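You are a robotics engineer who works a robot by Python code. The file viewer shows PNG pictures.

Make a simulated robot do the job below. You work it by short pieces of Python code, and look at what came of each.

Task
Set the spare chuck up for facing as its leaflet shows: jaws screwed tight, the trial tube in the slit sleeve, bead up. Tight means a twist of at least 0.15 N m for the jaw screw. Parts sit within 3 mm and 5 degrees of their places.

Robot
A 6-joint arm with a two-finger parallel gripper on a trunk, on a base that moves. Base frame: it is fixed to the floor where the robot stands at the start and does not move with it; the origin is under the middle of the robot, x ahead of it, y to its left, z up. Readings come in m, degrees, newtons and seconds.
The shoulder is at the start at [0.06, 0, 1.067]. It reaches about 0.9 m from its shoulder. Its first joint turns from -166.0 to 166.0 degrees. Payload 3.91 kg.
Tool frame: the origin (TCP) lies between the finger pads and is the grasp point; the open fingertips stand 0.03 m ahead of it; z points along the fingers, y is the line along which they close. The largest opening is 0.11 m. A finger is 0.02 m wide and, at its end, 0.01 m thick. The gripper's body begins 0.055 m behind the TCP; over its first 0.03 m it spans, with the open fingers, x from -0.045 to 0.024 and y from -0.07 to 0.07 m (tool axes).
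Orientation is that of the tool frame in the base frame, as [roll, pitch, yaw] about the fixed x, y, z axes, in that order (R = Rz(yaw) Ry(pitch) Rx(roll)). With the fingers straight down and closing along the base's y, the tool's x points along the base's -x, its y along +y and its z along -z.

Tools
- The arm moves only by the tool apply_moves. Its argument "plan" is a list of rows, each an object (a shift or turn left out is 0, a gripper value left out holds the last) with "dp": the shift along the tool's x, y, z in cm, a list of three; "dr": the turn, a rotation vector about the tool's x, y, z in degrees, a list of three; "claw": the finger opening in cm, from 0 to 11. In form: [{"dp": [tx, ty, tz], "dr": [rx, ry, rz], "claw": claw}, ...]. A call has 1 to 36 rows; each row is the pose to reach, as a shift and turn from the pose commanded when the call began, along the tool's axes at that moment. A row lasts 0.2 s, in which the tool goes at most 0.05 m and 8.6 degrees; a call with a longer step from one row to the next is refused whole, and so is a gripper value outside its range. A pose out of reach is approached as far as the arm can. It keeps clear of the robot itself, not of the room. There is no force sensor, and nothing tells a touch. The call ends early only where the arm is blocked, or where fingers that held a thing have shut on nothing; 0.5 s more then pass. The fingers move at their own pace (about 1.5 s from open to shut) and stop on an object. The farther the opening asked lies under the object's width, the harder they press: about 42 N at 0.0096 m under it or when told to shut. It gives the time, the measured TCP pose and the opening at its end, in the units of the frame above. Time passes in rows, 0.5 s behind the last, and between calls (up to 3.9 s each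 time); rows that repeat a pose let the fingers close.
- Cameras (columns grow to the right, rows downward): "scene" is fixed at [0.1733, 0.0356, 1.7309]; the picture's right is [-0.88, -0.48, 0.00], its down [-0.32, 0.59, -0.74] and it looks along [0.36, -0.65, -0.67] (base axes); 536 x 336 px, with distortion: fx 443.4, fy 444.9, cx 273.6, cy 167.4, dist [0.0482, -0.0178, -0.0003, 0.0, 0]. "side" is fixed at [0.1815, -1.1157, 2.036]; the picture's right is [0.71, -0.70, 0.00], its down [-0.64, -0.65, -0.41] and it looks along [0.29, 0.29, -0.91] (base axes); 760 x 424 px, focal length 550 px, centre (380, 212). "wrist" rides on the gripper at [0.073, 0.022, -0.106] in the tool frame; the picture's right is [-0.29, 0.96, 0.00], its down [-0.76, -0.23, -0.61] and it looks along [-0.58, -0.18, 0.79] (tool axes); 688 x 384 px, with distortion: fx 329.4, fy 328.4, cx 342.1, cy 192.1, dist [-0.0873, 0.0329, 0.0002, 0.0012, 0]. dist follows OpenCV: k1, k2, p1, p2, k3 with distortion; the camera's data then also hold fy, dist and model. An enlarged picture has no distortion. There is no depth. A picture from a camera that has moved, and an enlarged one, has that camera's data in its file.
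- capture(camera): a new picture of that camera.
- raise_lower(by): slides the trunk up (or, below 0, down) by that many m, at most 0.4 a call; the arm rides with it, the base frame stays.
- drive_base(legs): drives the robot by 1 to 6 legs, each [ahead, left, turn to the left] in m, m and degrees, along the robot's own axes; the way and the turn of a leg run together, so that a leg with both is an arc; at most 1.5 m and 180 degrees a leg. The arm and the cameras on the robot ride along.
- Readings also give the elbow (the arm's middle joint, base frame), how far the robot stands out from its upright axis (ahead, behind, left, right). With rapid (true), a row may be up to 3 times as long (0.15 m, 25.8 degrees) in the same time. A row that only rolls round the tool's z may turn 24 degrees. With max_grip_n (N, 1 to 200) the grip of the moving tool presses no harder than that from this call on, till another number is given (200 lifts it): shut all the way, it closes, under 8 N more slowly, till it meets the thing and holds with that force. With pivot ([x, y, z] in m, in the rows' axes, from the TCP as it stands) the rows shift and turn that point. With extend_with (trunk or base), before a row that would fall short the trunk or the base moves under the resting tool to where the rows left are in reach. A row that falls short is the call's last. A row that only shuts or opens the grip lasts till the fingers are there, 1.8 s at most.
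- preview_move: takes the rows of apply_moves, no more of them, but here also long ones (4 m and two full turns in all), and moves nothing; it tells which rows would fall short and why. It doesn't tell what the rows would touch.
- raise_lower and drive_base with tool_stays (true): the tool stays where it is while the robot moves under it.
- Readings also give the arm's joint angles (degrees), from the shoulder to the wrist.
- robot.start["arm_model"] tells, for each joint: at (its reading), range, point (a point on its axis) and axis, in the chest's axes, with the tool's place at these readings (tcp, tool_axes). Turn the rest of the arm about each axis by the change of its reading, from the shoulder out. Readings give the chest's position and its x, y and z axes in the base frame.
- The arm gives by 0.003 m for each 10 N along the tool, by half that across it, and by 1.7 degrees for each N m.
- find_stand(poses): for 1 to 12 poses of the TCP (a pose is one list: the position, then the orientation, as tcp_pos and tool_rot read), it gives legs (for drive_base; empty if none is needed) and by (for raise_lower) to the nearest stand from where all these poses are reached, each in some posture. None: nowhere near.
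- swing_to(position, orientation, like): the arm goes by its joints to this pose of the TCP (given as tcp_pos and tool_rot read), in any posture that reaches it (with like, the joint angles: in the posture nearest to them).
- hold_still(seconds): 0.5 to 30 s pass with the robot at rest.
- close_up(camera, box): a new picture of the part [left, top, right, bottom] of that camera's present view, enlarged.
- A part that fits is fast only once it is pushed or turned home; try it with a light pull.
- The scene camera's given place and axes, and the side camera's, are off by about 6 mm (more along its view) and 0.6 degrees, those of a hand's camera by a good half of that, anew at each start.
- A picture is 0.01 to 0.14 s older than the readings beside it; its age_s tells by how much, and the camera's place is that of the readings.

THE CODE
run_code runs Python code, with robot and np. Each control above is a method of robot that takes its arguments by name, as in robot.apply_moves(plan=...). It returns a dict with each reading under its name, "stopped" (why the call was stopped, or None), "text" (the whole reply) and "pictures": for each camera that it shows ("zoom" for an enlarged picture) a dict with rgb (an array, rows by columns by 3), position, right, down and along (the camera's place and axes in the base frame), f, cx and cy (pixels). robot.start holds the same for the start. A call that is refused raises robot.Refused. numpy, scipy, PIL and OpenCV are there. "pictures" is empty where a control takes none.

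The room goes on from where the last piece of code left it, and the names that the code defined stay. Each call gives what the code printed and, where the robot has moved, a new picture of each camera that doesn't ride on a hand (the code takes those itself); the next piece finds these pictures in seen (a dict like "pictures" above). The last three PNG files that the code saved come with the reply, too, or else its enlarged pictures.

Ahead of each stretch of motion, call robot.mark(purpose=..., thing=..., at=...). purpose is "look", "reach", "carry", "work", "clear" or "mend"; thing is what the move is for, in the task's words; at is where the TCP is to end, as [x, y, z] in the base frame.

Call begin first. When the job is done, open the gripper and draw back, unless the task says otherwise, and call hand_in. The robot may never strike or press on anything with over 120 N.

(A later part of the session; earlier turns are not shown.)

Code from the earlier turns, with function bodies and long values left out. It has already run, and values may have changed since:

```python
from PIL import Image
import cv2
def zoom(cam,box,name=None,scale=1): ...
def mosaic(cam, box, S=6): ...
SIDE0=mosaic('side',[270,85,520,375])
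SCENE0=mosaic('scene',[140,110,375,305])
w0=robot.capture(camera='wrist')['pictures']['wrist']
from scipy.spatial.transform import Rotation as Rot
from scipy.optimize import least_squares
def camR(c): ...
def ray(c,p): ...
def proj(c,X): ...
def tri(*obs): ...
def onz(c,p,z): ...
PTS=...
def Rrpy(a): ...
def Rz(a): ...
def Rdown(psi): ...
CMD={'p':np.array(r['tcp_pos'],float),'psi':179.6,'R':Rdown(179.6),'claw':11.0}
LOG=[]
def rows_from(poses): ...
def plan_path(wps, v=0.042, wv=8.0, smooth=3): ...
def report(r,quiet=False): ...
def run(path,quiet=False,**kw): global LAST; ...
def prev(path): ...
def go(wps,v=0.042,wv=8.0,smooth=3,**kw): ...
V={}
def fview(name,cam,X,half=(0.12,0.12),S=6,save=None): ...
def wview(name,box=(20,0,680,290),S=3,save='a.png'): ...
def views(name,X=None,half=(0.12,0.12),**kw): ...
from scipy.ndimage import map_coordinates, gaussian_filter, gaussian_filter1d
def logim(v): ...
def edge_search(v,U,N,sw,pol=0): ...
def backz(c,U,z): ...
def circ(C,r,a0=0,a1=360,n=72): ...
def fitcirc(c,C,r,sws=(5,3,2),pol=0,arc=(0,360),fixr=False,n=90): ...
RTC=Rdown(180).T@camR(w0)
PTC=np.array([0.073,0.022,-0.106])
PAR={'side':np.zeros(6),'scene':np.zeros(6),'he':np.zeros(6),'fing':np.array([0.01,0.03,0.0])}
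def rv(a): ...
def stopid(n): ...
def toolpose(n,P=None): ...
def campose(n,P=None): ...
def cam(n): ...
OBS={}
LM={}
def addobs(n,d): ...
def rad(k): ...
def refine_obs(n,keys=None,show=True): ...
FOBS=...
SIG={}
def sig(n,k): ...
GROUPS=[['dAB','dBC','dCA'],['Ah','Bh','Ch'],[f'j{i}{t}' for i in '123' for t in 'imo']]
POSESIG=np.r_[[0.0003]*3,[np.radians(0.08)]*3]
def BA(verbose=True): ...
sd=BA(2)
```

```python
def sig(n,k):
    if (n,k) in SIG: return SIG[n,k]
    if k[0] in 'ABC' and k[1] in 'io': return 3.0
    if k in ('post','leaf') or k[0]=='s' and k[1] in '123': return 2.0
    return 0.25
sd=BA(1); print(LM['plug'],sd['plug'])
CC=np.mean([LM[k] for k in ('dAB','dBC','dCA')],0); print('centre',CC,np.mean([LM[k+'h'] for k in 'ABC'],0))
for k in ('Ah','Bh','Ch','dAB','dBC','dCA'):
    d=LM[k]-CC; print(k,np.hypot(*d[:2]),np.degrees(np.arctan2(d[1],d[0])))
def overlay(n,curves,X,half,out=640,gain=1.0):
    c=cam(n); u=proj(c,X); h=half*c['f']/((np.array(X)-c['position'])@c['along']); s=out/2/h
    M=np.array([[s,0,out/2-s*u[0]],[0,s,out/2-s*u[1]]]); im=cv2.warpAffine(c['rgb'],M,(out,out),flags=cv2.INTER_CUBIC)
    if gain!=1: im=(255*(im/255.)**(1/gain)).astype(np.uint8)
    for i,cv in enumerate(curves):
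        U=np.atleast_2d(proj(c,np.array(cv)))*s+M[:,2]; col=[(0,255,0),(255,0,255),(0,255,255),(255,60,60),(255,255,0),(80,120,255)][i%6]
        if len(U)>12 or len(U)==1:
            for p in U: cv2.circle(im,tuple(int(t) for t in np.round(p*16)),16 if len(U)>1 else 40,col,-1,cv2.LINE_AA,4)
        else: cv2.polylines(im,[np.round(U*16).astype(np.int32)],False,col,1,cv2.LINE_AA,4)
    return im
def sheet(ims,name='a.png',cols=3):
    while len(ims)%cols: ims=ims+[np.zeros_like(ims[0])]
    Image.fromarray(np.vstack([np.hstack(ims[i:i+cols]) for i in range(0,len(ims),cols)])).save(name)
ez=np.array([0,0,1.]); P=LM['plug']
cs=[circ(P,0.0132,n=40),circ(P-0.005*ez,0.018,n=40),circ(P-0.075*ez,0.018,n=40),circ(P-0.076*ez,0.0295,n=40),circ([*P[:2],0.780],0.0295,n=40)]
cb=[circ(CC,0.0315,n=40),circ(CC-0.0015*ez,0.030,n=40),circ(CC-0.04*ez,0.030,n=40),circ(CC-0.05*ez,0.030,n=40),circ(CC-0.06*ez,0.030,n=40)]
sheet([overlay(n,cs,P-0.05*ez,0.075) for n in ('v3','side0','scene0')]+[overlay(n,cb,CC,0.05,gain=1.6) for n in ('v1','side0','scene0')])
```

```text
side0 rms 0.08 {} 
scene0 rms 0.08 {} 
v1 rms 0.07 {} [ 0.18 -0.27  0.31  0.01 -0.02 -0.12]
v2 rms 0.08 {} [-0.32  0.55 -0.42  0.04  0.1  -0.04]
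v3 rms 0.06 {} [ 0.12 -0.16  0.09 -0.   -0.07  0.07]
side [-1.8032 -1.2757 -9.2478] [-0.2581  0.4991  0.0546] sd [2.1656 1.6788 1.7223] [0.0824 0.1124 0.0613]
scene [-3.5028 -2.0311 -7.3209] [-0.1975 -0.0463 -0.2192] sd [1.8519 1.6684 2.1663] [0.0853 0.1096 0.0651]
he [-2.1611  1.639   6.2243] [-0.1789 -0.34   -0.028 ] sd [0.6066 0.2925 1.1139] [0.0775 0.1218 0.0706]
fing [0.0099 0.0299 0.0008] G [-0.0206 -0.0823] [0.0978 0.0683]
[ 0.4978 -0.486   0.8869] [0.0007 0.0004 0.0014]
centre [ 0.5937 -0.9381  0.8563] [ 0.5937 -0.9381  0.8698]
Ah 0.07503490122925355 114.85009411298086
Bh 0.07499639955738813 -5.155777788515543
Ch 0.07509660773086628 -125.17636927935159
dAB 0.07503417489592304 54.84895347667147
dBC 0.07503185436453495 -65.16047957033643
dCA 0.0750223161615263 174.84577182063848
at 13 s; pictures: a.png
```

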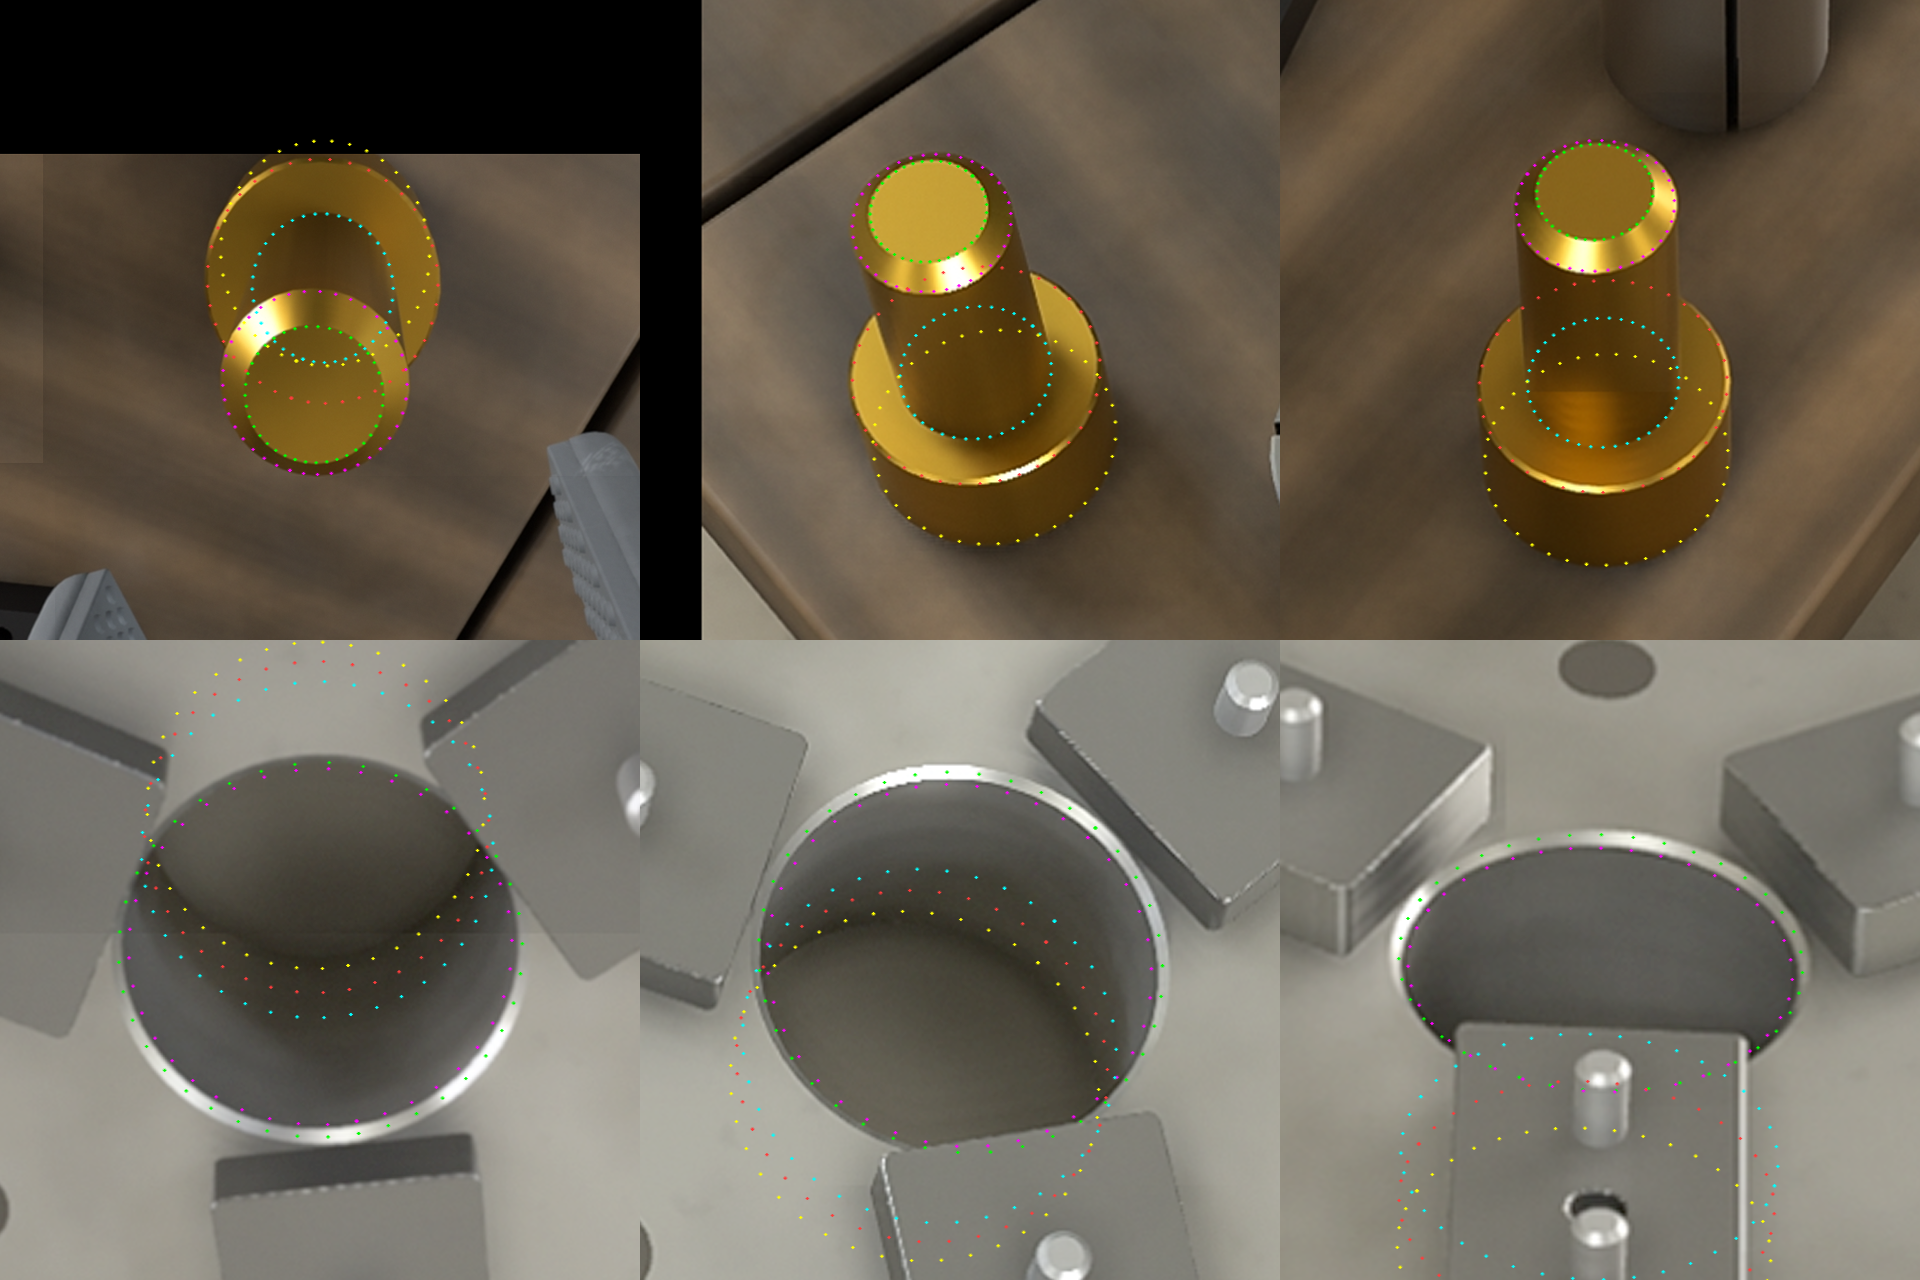

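```python
def grip_row(c): return [(CMD['p'].copy(),CMD['psi'],c)]
def then_grip(path,c): return path+[(path[-1][0],path[-1][1],c)]
g=np.array([*LM['plug'][:2],0.890])
robot.mark(purpose='reach',thing='brass stop plug',at=g.tolist())
run(then_grip(plan_path([(g,215,5.2)],v=0.025,smooth=2),2.0))
views('v4')
```

```text
t 14.6 cmd [ 0.4978 -0.486   0.89  ] 215.0 err mm [0.6 0.5 0.3] deg [ 0.03 -0.22 -0.1 ] gap 0.0364 q [-41.4  29.    0.  120.5   0.   30.3   6.2] chest z 1.0676
at 15 s; pictures: scene, side, a.png, b.png
```

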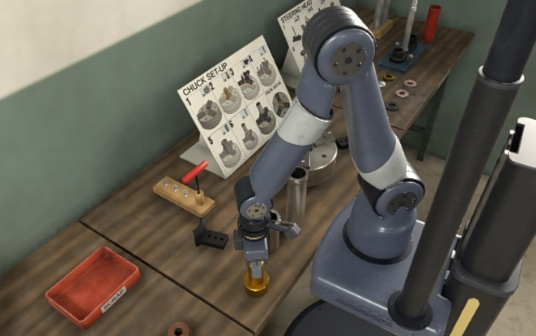

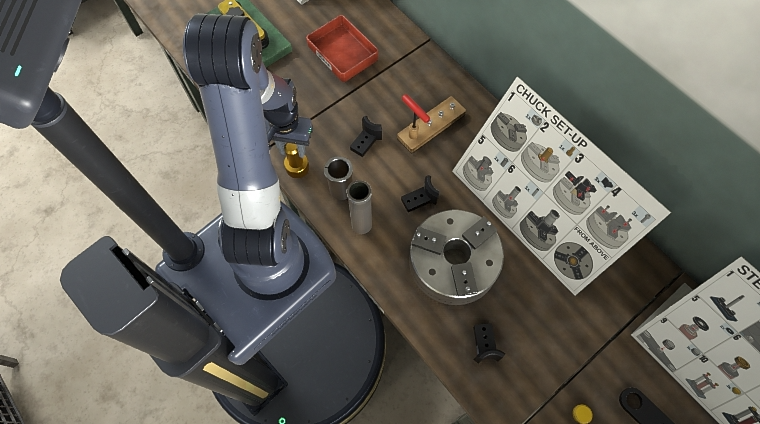

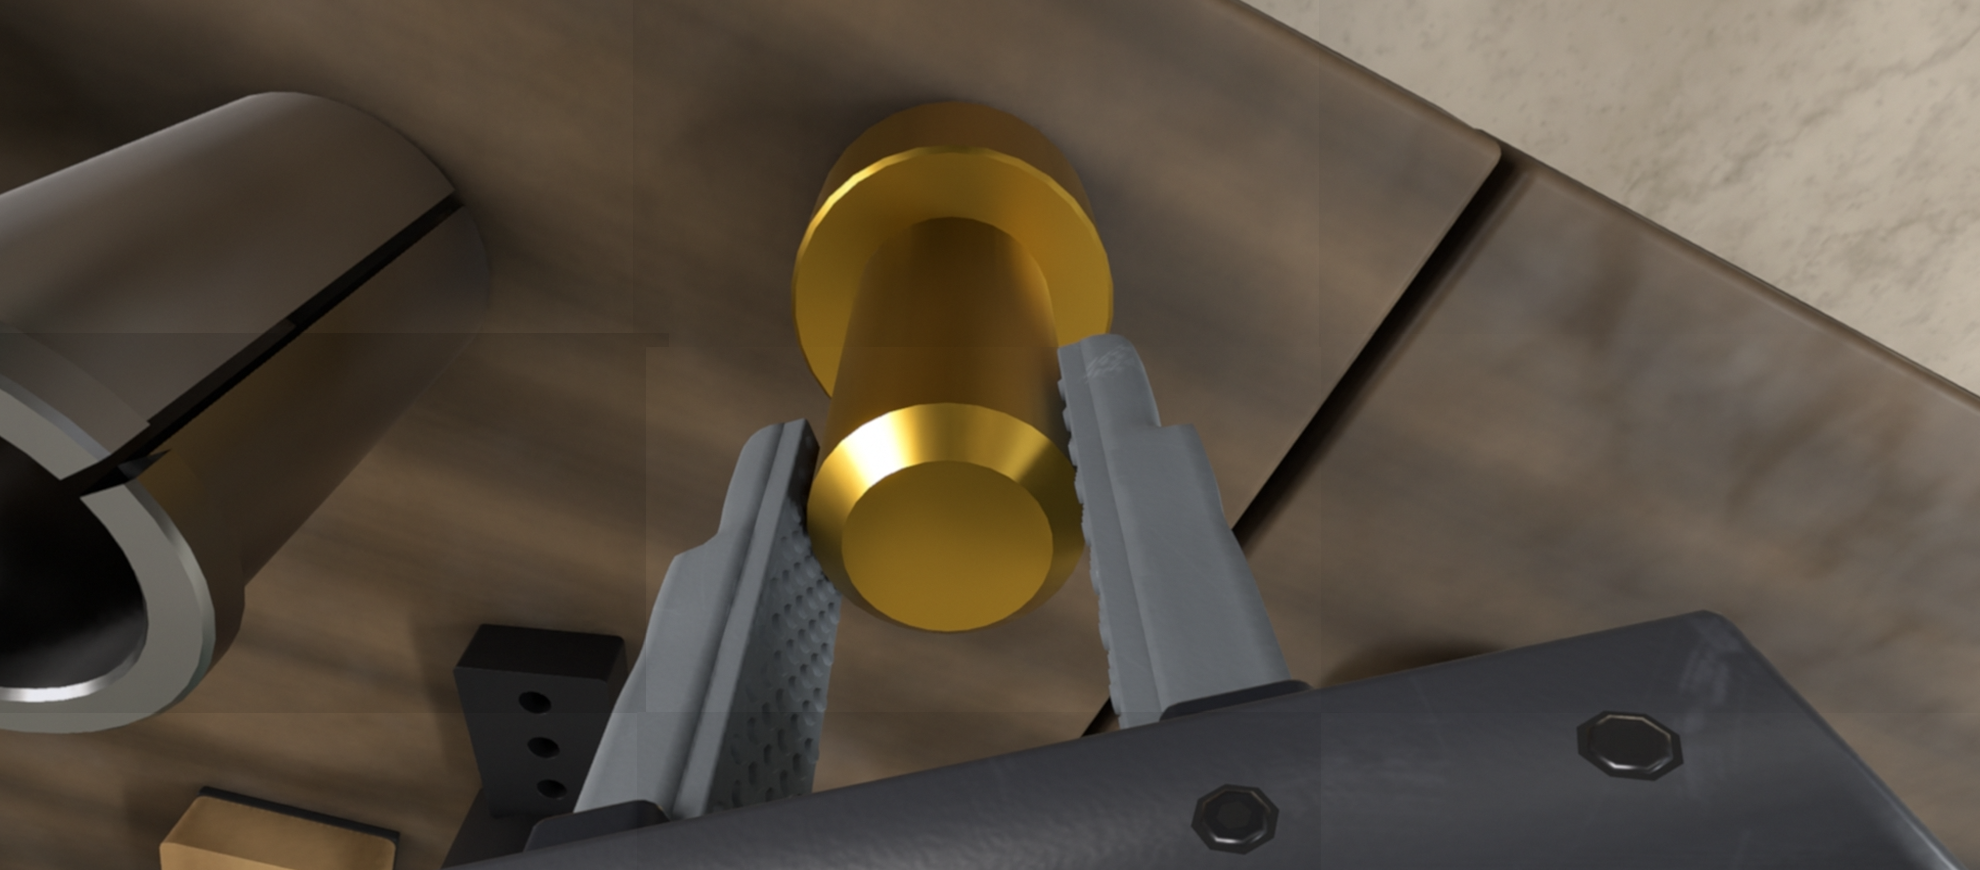

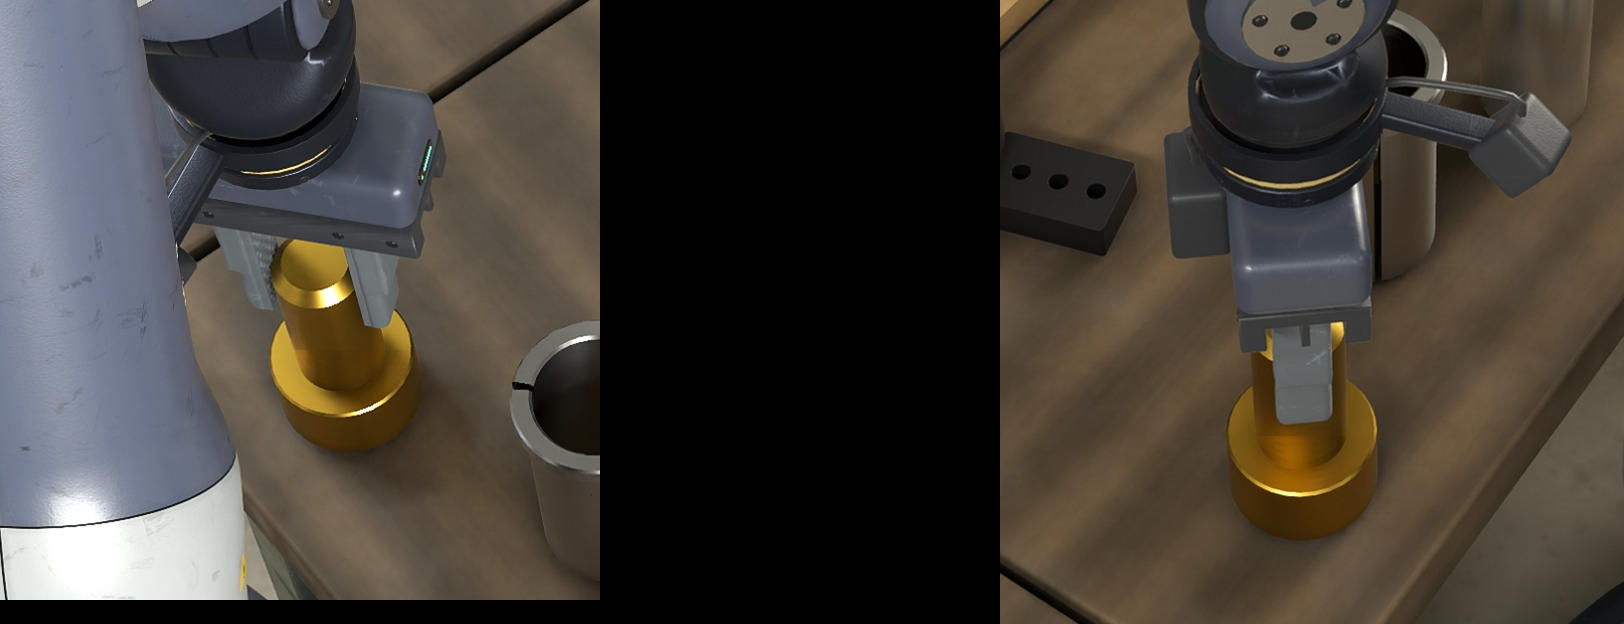

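```python
robot.mark(purpose='carry',thing='brass stop plug',at=[CC[0],CC[1],0.901])
go([([*g[:2],1.04],213,None),([0.63,-0.68,1.055],172,None),([CC[0],CC[1],1.04],116,None),([CC[0],CC[1],1.0],115,None,0.025)])
views('v5',X=CC+[0,0,0.08])
```

```text
t 20.0 cmd [ 0.5937 -0.9381  1.    ] 115.0 err mm [0.9 1.8 0.8] deg [ 0.1   0.27 -0.1 ] gap 0.0364 q [38.5 26.7  0.  94.3  0.  59.1 26.2] chest z 1.0667
at 20 s; pictures: scene, side, a.png, b.png
```

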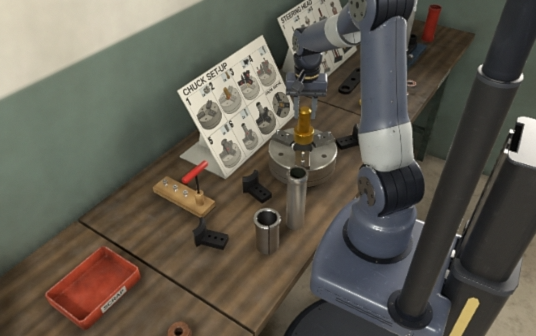

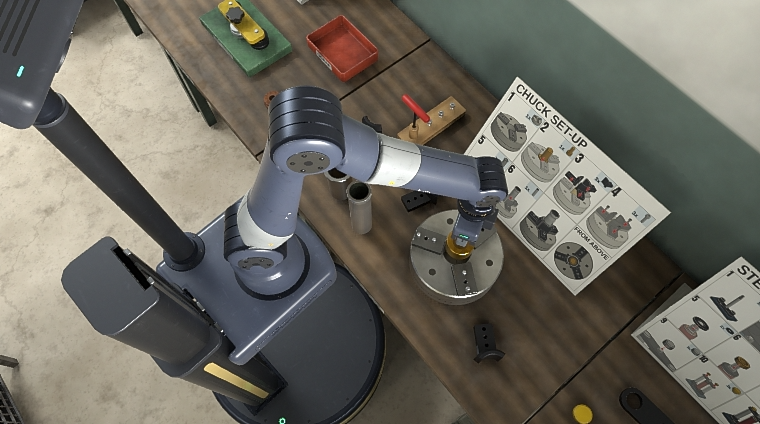

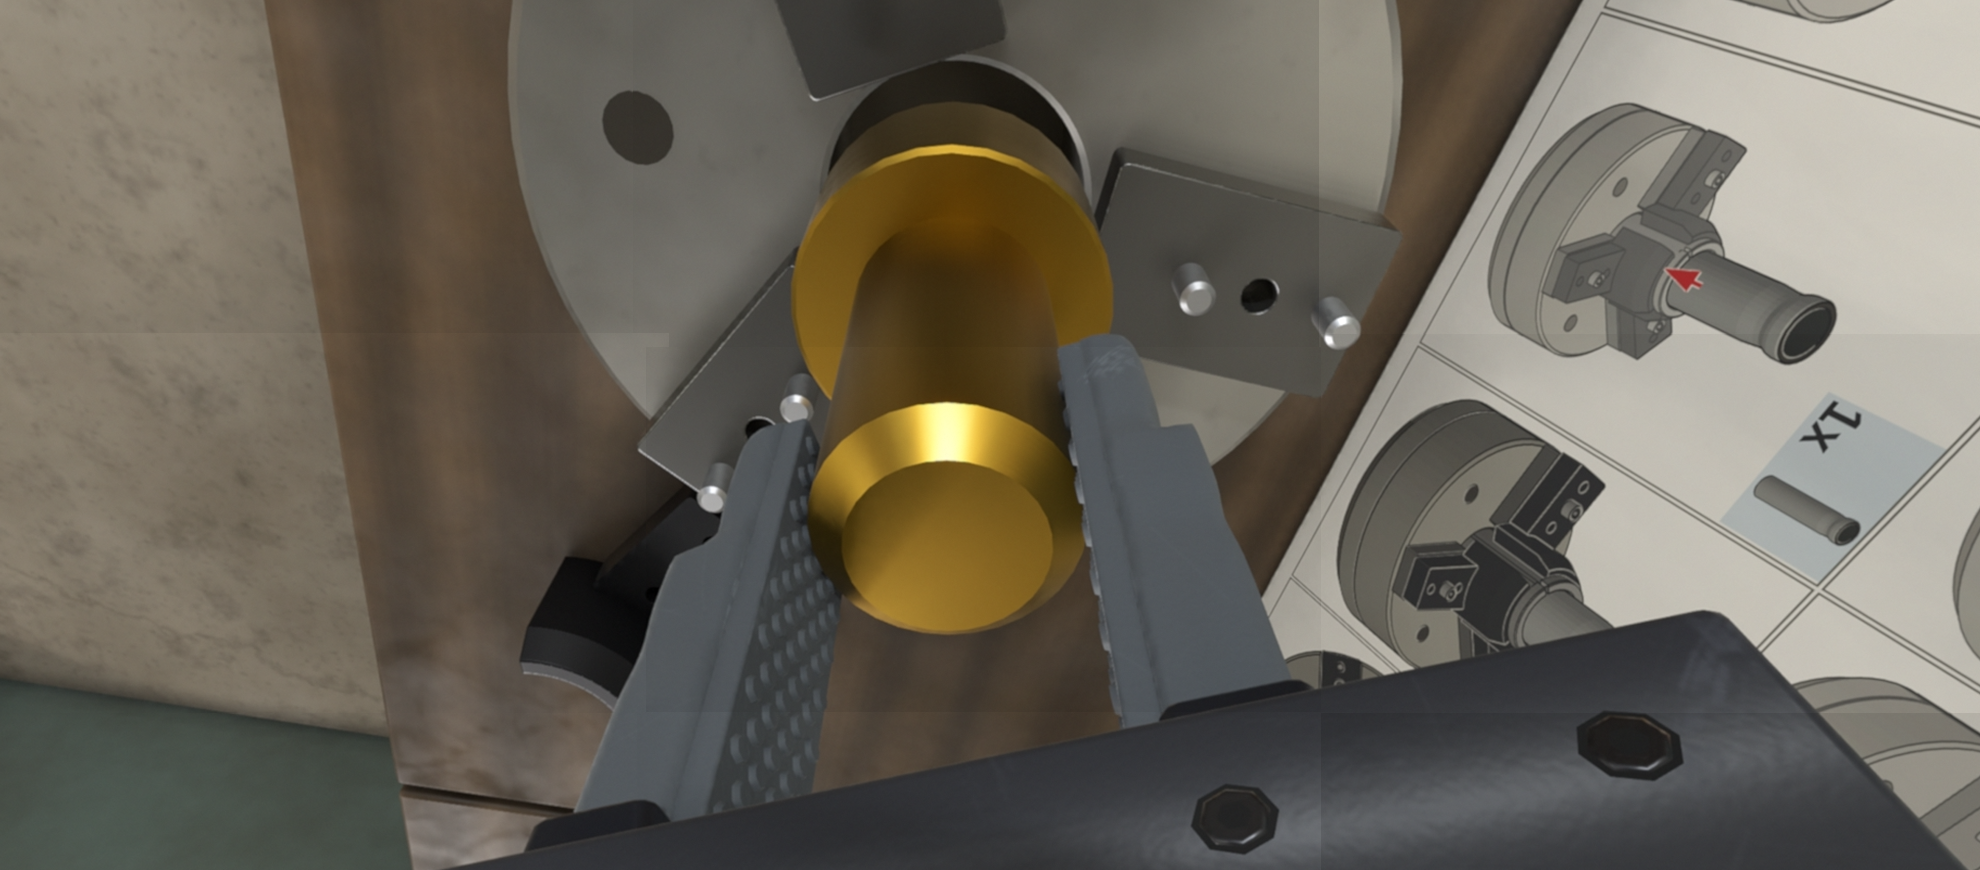

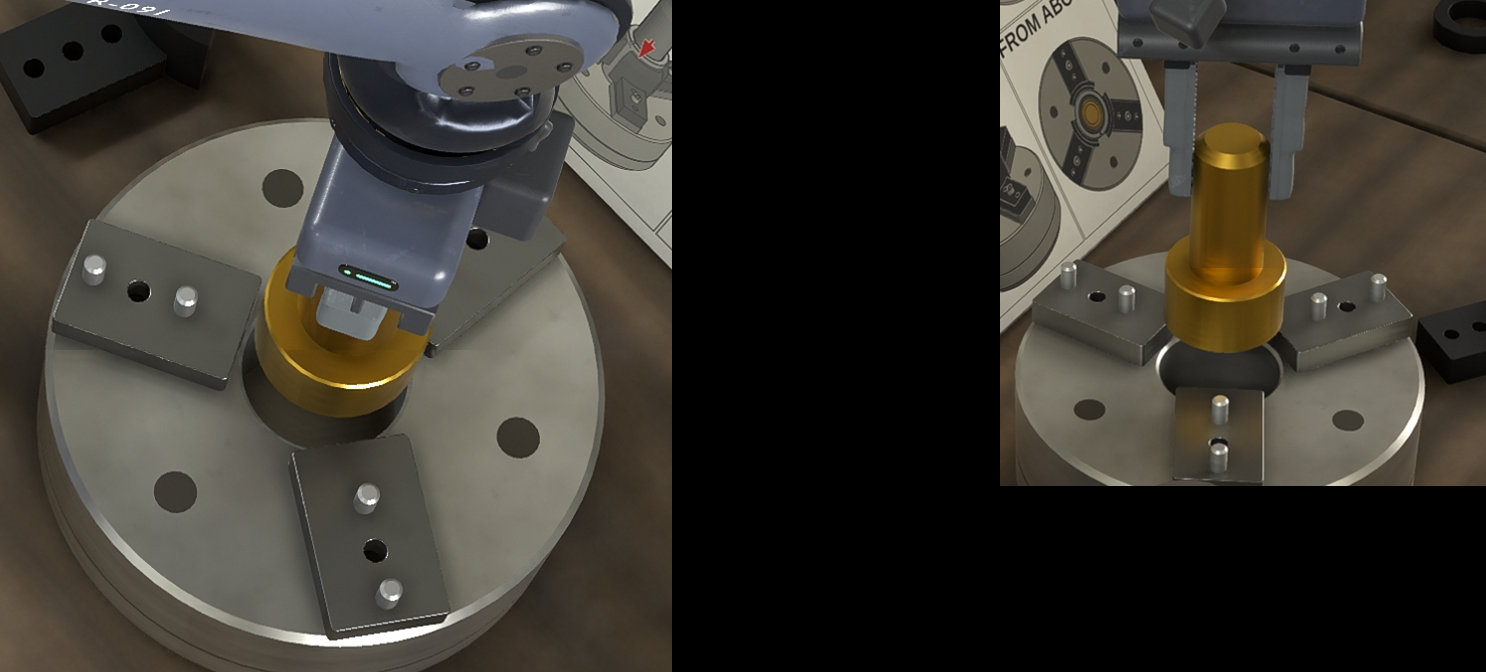

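```python
def isT(k): return k[0]=='T'
def world(n,k):
    if isT(k):
        p,R=toolpose(n); return p+R@LM[k]
    return LM[k]
RADS={'plug':(0.0132,0),'sleeve':(0.0255,0),'tube':(0.0208,1),'Tplug':(0.0132,0)}
def rad(k):
    if k in RADS: return RADS[k]
    if k[0] in 'ABC' and len(k)==2: return (0.0041,1) if k[1]=='h' else (0.00285,0)
    return {'d':(0.008,1),'j':(0.0042,1)}.get(k[0])
def auto(n,keys,shift=(0,0),sws=(5,3,2),thr=0.7):
    c=cam(n); out=[]
    for k in keys:
        X=world(n,k); p=proj(c,X)+shift; r_,pol=rad(k); pin=k[0] in 'ABC' and len(k)==2 and k[1] in 'io'
        f=fitcirc(c,onz(c,p,X[2]),r_,pol=pol,sws=(2.5,2,1.5) if pin else sws)
        ok=f is not None and f['inl']>thr and abs(f['r']-r_)<0.0004
        if ok: OBS[n,k]=f['px']
        if ok and pin: SIG[n,k]=0.4
        out.append(f"{k}:{'none' if f is None else (np.round(f['px']-p+shift,1).tolist(),round(float(f['r'])*1000,2),round(float(f['inl']),2))}{'' if ok else ' REJ'}")
    print(n,'; '.join(out))
def BA(verbose=True,last=6):
    for n,k in OBS:
        if V[n]['cam']=='wrist' or isT(k): PAR.setdefault(stopid(n),np.zeros(6))
    for n,*_ in FOBS: PAR.setdefault(stopid(n),np.zeros(6))
    names=list(PAR); lms=sorted({k for n,k in OBS}); idx={};o=0
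    for k in names: idx[k]=slice(o,o+len(PAR[k])); o+=len(PAR[k])
    lo=o; li={k:i for i,k in enumerate(lms)}
    x0=np.concatenate([PAR[k] for k in names]+[LM[k] for k in lms])
    byv={}
    for (n,k),p in OBS.items(): byv.setdefault(n,[]).append((k,p))
    byv={n:([k for k,p in l],np.array([li[k] for k,p in l]),np.array([p for k,p in l]),np.array([sig(n,k) for k,p in l]),np.array([isT(k) for k,p in l])) for n,l in byv.items()}
    def pj(n,P,X):
        p,R=campose(n,P); q=(X-p)@R; v=V[n]; return np.c_[v['cx']+v['f']*q[:,0]/q[:,2],v['cy']+v['f']*q[:,1]/q[:,2]]
    def f(x,det=False):
        P={k:x[idx[k]] for k in names}; X=x[lo:].reshape(-1,3); res=[]
        for j,(n,(ks,ii,pp,ss,tt)) in enumerate(byv.items()):
            Y=X[ii]
            if tt.any(): p,R=toolpose(n,P); Y[tt]=p+Y[tt]@R.T
            e=pj(n,P,Y)-pp; res.append((e/ss[:,None]).ravel())
            if det:
                bad={k:np.round(a,1).tolist() for k,a,s in zip(ks,e,ss) if np.hypot(*a)>3*s}
                if bad or j>=len(byv)-last: print(n,'rms',round(float(np.sqrt((e[ss<1]**2).mean())),2) if (ss<1).any() else '-',bad,np.round(np.r_[P[stopid(n)][:3]*1000,np.degrees(P[stopid(n)][3:])],2) if V[n]['cam']=='wrist' else '')
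        for n,sx,sy,px in FOBS:
            p,R=toolpose(n,P); g=V[n]['log']['r']['finger_gap']; fw,fz,fg=P['fing']
            e=pj(n,P,(p+R@np.array([sx*fw,sy*(g/2+fg),fz]))[None])[0]-px; res.append(e/1.0)
            if det and verbose>1: print(n,sx,sy,e)
        Z=X[:,2]+P['G'][0]*X[:,0]+P['G'][1]*X[:,1]
        for g in GROUPS:
            z=Z[[li[k] for k in g]]; res.append((z-z.mean())/0.00005)
        res+= [P['side']/np.r_[[.008]*3,[.012]*3],P['scene']/np.r_[[.008]*3,[.012]*3],P['he']/np.r_[[.004]*3,[.007]*3],(P['fing']-[.01,.03,0])/[.001,.0005,.001],P['G']/0.002]
        res+=[P[k]/(POSESIG*LOOSE.get(k,1)) for k in names if k.startswith('pose:')]
        res.append((x[lo:]-x0[lo:])/0.05)
        return np.concatenate(res)
    s=least_squares(f,x0,loss='soft_l1',f_scale=2,x_scale=1e-3,max_nfev=12)
    for k in names: PAR[k]=s.x[idx[k]]
    for k in lms: LM[k]=s.x[lo:].reshape(-1,3)[li[k]]
    sd=np.sqrt(np.diag(np.linalg.inv(s.jac.T@s.jac)))
    if verbose:
        f(s.x,True)
        for k in ('he',): print(k,PAR[k][:3]*1000,np.degrees(PAR[k][3:]),'sd',sd[idx[k]][:3]*1000,np.degrees(sd[idx[k]][3:]))
        print('fing',PAR['fing'],'G',np.degrees(PAR['G']),np.degrees(sd[idx['G']]))
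    global CC
    CC=np.mean([LM[k] for k in ('dAB','dBC','dCA')],0); print('CC',CC*1000)
    return {k:sd[lo:].reshape(-1,3)[li[k]] for k in lms}
LOOSE={}
def hd(a): return np.array([np.cos(np.radians(a)),np.sin(np.radians(a)),0])
HA={'A':114.84,'B':-5.16,'C':234.84}
for k,a in HA.items():
    for t,rr in (('i',0.057),('o',0.093)):
        LM[k+t]=CC+rr*hd(a)+[0,0,0.0265]
for key in [kk for kk in OBS if kk[1] in ('Ai','Ao','Bi','Bo','Ci','Co')]: del OBS[key]
PINS=['Ai','Ao','Bi','Bo','Ci','Co']
auto('v1',PINS);auto('v2',['Ai','Bi','Bo']);auto('side0',PINS)
addobs('v4',dict(j1o=(535,702),j1m=(543,746),j1i=(551,789))); refine_obs('v4')
addobs('v5',dict(dCA=(638,127),Bh=(1259,296),Bi=(1197,299),Bo=(1342,333),Ci=(794,409),Co=(710,502))); refine_obs('v5')
for k in ('Bi','Bo','Ci','Co'): SIG['v5',k]=0.4
LM['Tplug']=np.array([0,0,0.0031])
for n in ('v4','v5','v5_scene','v4_side'): auto(n,['Tplug'],sws=(8,4,2),thr=0.5)
FOBS+=[('v4',1,-1,(806,419)),('v4',1,1,(1058,347))]
sd=BA(2,20); print(LM['Tplug'],world('v5','Tplug')-CC,[LM[k]-CC for k in PINS])
```

```text
v1 Ai:([0.3, 1.0], 2.87, 0.98); Ao:([0.6, 0.7], 2.84, 0.99); Bi:([-0.0, 1.2], 2.94, 0.88); Bo:([0.2, 1.2], 2.89, 0.84); Ci:([-0.8, 0.9], 2.94, 0.9); Co:([-0.8, 0.7], 2.87, 0.87)
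v2 Ai:([-1.8, 0.4], 2.88, 1.0); Bi:([-0.8, 0.9], 2.84, 0.98); Bo:([-0.4, 0.9], 2.74, 0.9)
side0 Ai:([0.2, -1.4], 3.11, 0.76); Ao:([-0.2, -0.9], 2.88, 0.9); Bi:([0.1, -0.8], 2.91, 0.89); Bo:([0.6, -1.2], 3.09, 0.87); Ci:([0.2, -0.2], 2.85, 0.93); Co:([-1.1, -1.1], 3.19, 0.9)
v4 j1o [-0.6  0.2] 4.13 1.0
v4 j1m [0.1 1.1] 4.21 1.0
v4 j1i [ 0.2 -0.6] 4.04 1.0
v5 dCA [-0.3  1.1] 7.96 1.0
v5 Bh [-0.7 -0.5] 4.19 1.0
v5 Bi [1.6 1.9] 2.84 0.81
v5 Bo [2.7 2.8] 3.04 0.71
v5 Ci [-0.2 -0.9] 3.52 0.62
v5 Co [1.1 0.5] 3.05 0.76
v4 Tplug:([1.0, 5.3], 13.58, 1.0)
v5 Tplug:([0.9, 5.3], 13.58, 0.97)
v5_scene Tplug:([-0.2, -1.6], 13.45, 0.84)
v4_side Tplug:([-0.4, -0.3], 13.46, 0.73)
side0 rms 0.2 {} 
scene0 rms 0.08 {} 
v1 rms 0.22 {} [ 0.29 -0.21  0.38  0.03 -0.05 -0.15]
v2 rms 0.12 {} [-0.26  0.63 -0.21  0.05  0.09 -0.05]
v3 rms 0.06 {} [ 0.17 -0.09  0.16 -0.01 -0.1   0.05]
v4 rms 0.1 {} [-0.04 -0.15 -0.32  0.04  0.    0.07]
v5 rms 1.0 {'Ci': [0.7, 3.6]} [-0.14  0.01  0.03  0.03  0.11 -0.01]
v5_scene rms 0.1 {} 
v4_side rms 0.09 {} 
v1 1 -1 [ 1.646  -0.4362]
v1 -1 -1 [0.0742 1.2896]
v1 1 1 [0.0672 0.6909]
v1 -1 1 [ 1.2408 -2.0403]
v3 1 -1 [ 0.3781 -0.405 ]
v3 -1 -1 [-0.4423  0.8068]
v3 1 1 [-0.4794 -0.0616]
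v4 1 -1 [-1.2915 -1.0971]
v4 1 1 [-0.6432  0.7493]
he [-1.6791  1.706   5.7565] [-0.1418 -0.401  -0.0786] sd [0.3181 0.1847 0.632 ] [0.0569 0.0861 0.0563]
fing [0.0099 0.0299 0.001 ] G [-0.083  -0.1096] [0.0773 0.0548]
CC [ 593.8248 -938.0489  857.1438]
[0.0003 0.0002 0.0013] [-0.0002  0.0004  0.1415] [array([-0.024 ,  0.0518,  0.0272]), array([-0.0394,  0.0843,  0.0277]), array([ 0.0568, -0.0051,  0.0271]), array([ 0.0929, -0.0083,  0.027 ]), array([-0.0332, -0.0465,  0.0271]), array([-0.0537, -0.0759,  0.0276])]
at 20 s; pictures: none, as the robot has not moved
```

```python
del OBS['v5','Ci']
xy=CMD['p'][:2]+[0.0002,-0.0003]
go([([*xy,0.955],115,None)],v=0.015,smooth=2)
if LOG[-1]['e'][2]<0.004:
    go([([*xy,0.908],115,None,0.015),([*xy,0.8975],115,None,0.005)],smooth=2)
views('v6',X=CC+[0,0,0.03])
```

```text
t 21.5 cmd [ 0.5939 -0.9384  0.955 ] 115.0 err mm [0.9 0.2 0.4] deg [ 0.1   0.27 -0.1 ] gap 0.0364 q [38.6 31.5  0.  96.7  0.  51.9 26.2] chest z 1.0667  
t 23.4 cmd [ 0.5939 -0.9384  0.8975] 115.0 err mm [0.8 1.6 1.8] deg [-0.   0.  -0.1] gap 0.0364 q [38.5 38.2  0.  98.9  0.  42.9 26.2] chest z 1.0669
at 23 s; pictures: scene, side, a.png, b.png
```

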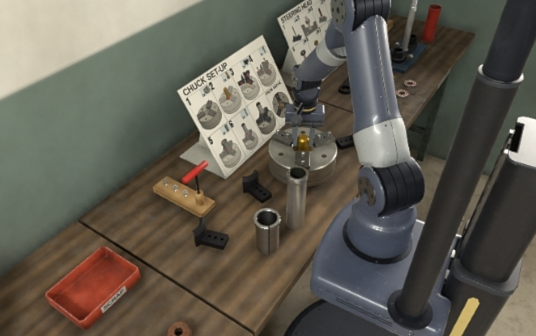

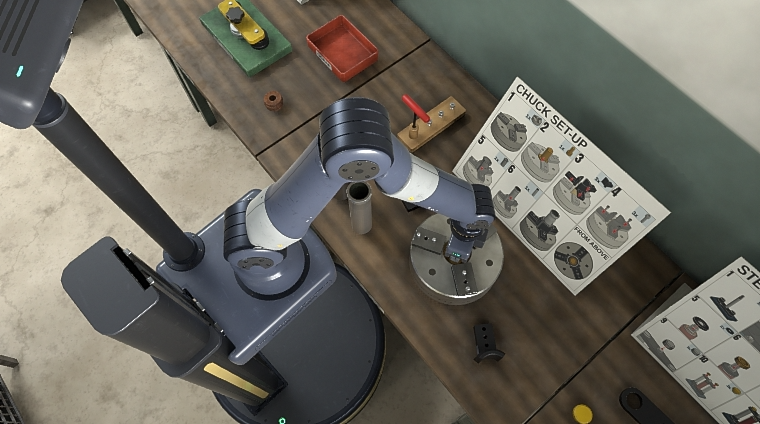

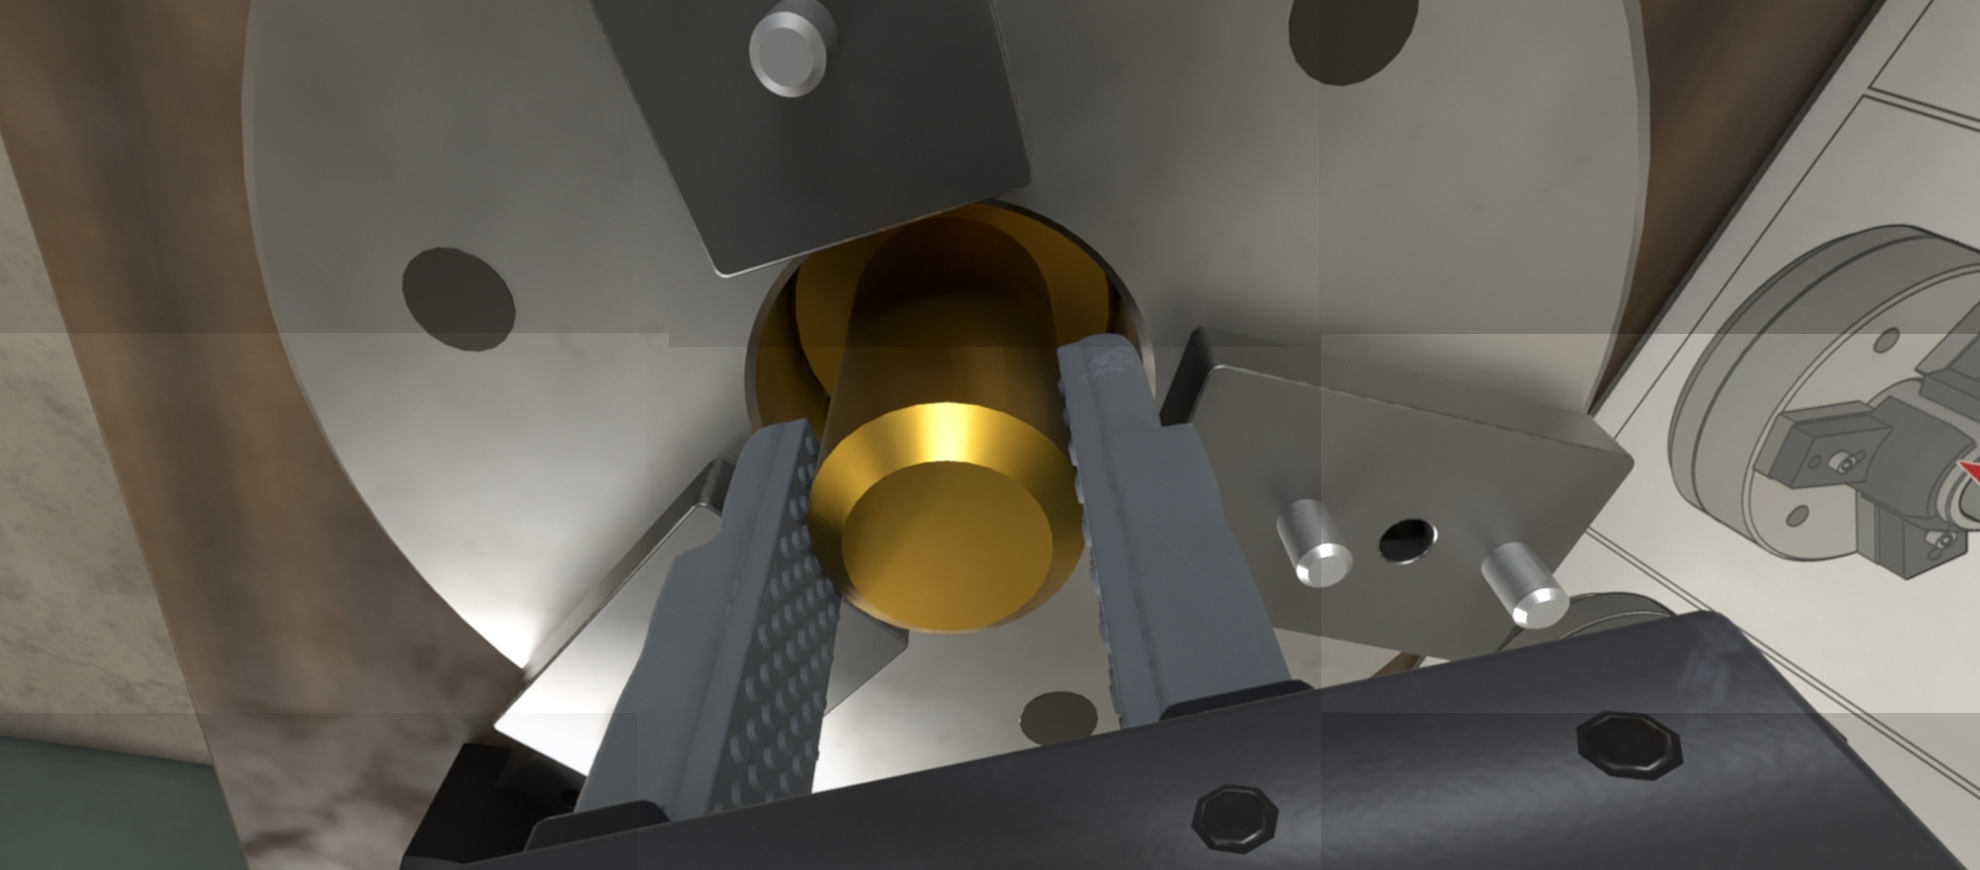

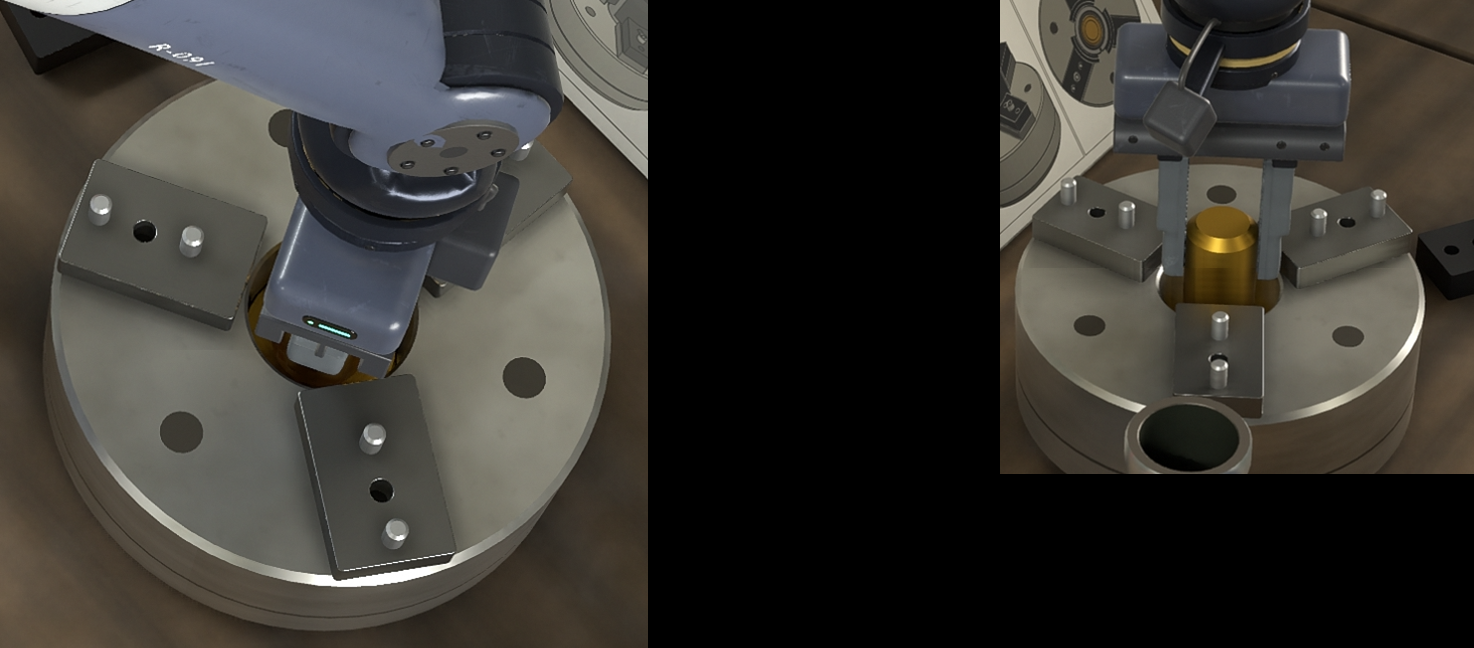

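```python
RADS['Tplug']=(0.0135,0)
def locate(n,keys=None,sg=np.r_[[0.002]*3,[np.radians(0.2)]*3]):
    # pose of the hand at this stop from known landmarks only
    ks=[k for (nn,k) in OBS if nn==n and not isT(k) and (keys is None or k in keys)]; X=np.array([LM[k] for k in ks]); U=np.array([OBS[n,k] for k in ks]); ss=np.array([sig(n,k) for k in ks]); v=V[n]
    def f(d):
        P=dict(PAR); P[stopid(n)]=d; p,R=campose(n,P); q=(X-p)@R
        return np.r_[((np.c_[v['cx']+v['f']*q[:,0]/q[:,2],v['cy']+v['f']*q[:,1]/q[:,2]]-U)/ss[:,None]).ravel(),d/sg]
    s=least_squares(f,np.zeros(6),x_scale=1e-3,loss='soft_l1',f_scale=2); PAR[stopid(n)]=s.x
    print(n,'hand - cmd: mm',np.round(s.x[:3]*1000,2),'deg',np.round(np.degrees(s.x[3:]),2),'res',np.round(np.abs(s.fun[:-6]).max(),1),len(ks))
    return s.x
auto('v6',['dCA','dAB','dBC','Bh'],sws=(10,4,2),thr=0.55); locate('v6')
auto('v6',['dCA','dAB','dBC','Bh','Ai','Bi','Bo','Tplug'],thr=0.55); locate('v6')
auto('v6_scene',['Tplug'])
LOOSE['pose:v6']=np.array([2,2,10,2,2,1])
sd=BA(); print(LM['Tplug'],world('v6','Tplug')-CC)
```

```text
v6 dCA:([5.2, -0.5], 7.96, 0.96); dAB:([-3.4, 1.3], 7.92, 0.57); dBC:([0.1, -2.3], 7.98, 0.71); Bh:([-2.4, -2.8], 4.12, 0.99)
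v6 hand - cmd: mm [-0.14  0.25  1.22] deg [ 0.15  0.03 -0.04] res 0.7 4
v6 dCA:([0.1, 0.1], 8.03, 0.96); dAB:([0.0, -0.1], 7.99, 0.57); dBC:([-0.2, 0.1], 8.03, 0.73); Bh:([-0.0, 0.0], 4.15, 1.0); Ai:([0.7, 0.1], 2.79, 1.0); Bi:([-0.5, -0.1], 2.83, 0.91); Bo:([-1.4, -0.5], 2.8, 0.86); Tplug:([0.1, -0.3], 13.39, 0.98)
v6 hand - cmd: mm [-0.18  0.26  1.26] deg [ 0.16 -0.02 -0.01] res 2.6 7
v6_scene Tplug:([-0.1, 0.4], 13.38, 0.88)
v4 rms 0.11 {} [-0.07 -0.16 -0.33  0.04 -0.    0.07]
v5 rms 0.2 {} [-0.14 -0.03 -0.01  0.02  0.1  -0.02]
v5_scene rms 0.18 {} 
v4_side rms 0.09 {} 
v6 rms 0.12 {} [-0.18  0.27  1.25  0.1  -0.02 -0.01]
v6_scene rms 0.15 {} 
he [-1.7511  1.7096  5.741 ] [-0.1428 -0.3765 -0.0695] sd [0.2984 0.164  0.6282] [0.0518 0.0765 0.0524]
fing [0.0099 0.0299 0.001 ] G [-0.0908 -0.0888] [0.0716 0.0496]
CC [ 593.8209 -938.0841  857.1596]
[0.0003 0.0002 0.0015] [-0.      0.0003  0.0401]
at 23 s; pictures: none, as the robot has not moved
```

```python
robot.mark(purpose='work',thing='brass stop plug',at=[*xy,0.8935])
go([([*xy,0.8935],115,None)],v=0.004,smooth=1)
wview('v7',save=None)
PAR['pose:v7']=np.array([0,0,0.005,0,0,0.])
auto('v7',['dCA','dAB','dBC','Bh'],sws=(10,4,2),thr=0.55); locate('v7',sg=np.r_[[0.005]*3,[np.radians(0.3)]*3])
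auto('v7',['dCA','dAB','dBC','Bh','Ai','Bi','Bo','Tplug'],thr=0.55); locate('v7',sg=np.r_[[0.005]*3,[np.radians(0.3)]*3])
print(world('v7','Tplug')-CC); LOOSE['pose:v7']=np.array([4,4,30,4,4,1])
```

```text
t 24.0 cmd [ 0.5939 -0.9384  0.8935] 115.0 err mm [0.9 1.6 5.8] deg [-0.04  0.09 -0.1 ] gap 0.0364 q [38.5 38.3  0.  98.7 -0.1 43.  26.3] chest z 1.0677  
v7 dCA:([2.0, 1.9], 8.01, 0.99); dAB:([-1.2, 2.9], 7.99, 0.57); dBC:([0.1, 0.8], 8.03, 0.77); Bh:([-0.8, 1.3], 4.13, 1.0)
v7 hand - cmd: mm [-0.02  0.34  5.23] deg [ 0.04  0.08 -0.03] res 0.4 4
v7 dCA:([0.0, 0.0], 8.03, 0.98); dAB:([0.0, -0.0], 8.0, 0.57); dBC:([-0.1, 0.0], 8.04, 0.77); Bh:([-0.1, 0.0], 4.13, 0.99); Ai:([0.4, -0.1], 2.79, 0.99); Bi:([-0.3, -0.0], 2.84, 0.9); Bo:([-0.5, -0.2], 2.82, 0.83); Tplug:([0.1, -0.2], 13.42, 0.98)
v7 hand - cmd: mm [-0.04  0.34  5.26] deg [ 0.06  0.06 -0.01] res 0.8 7
[0.0001 0.0004 0.0401]
at 24 s; pictures: scene, side, 229_zoom.png, 230_zoom.png, 231_zoom.png
```

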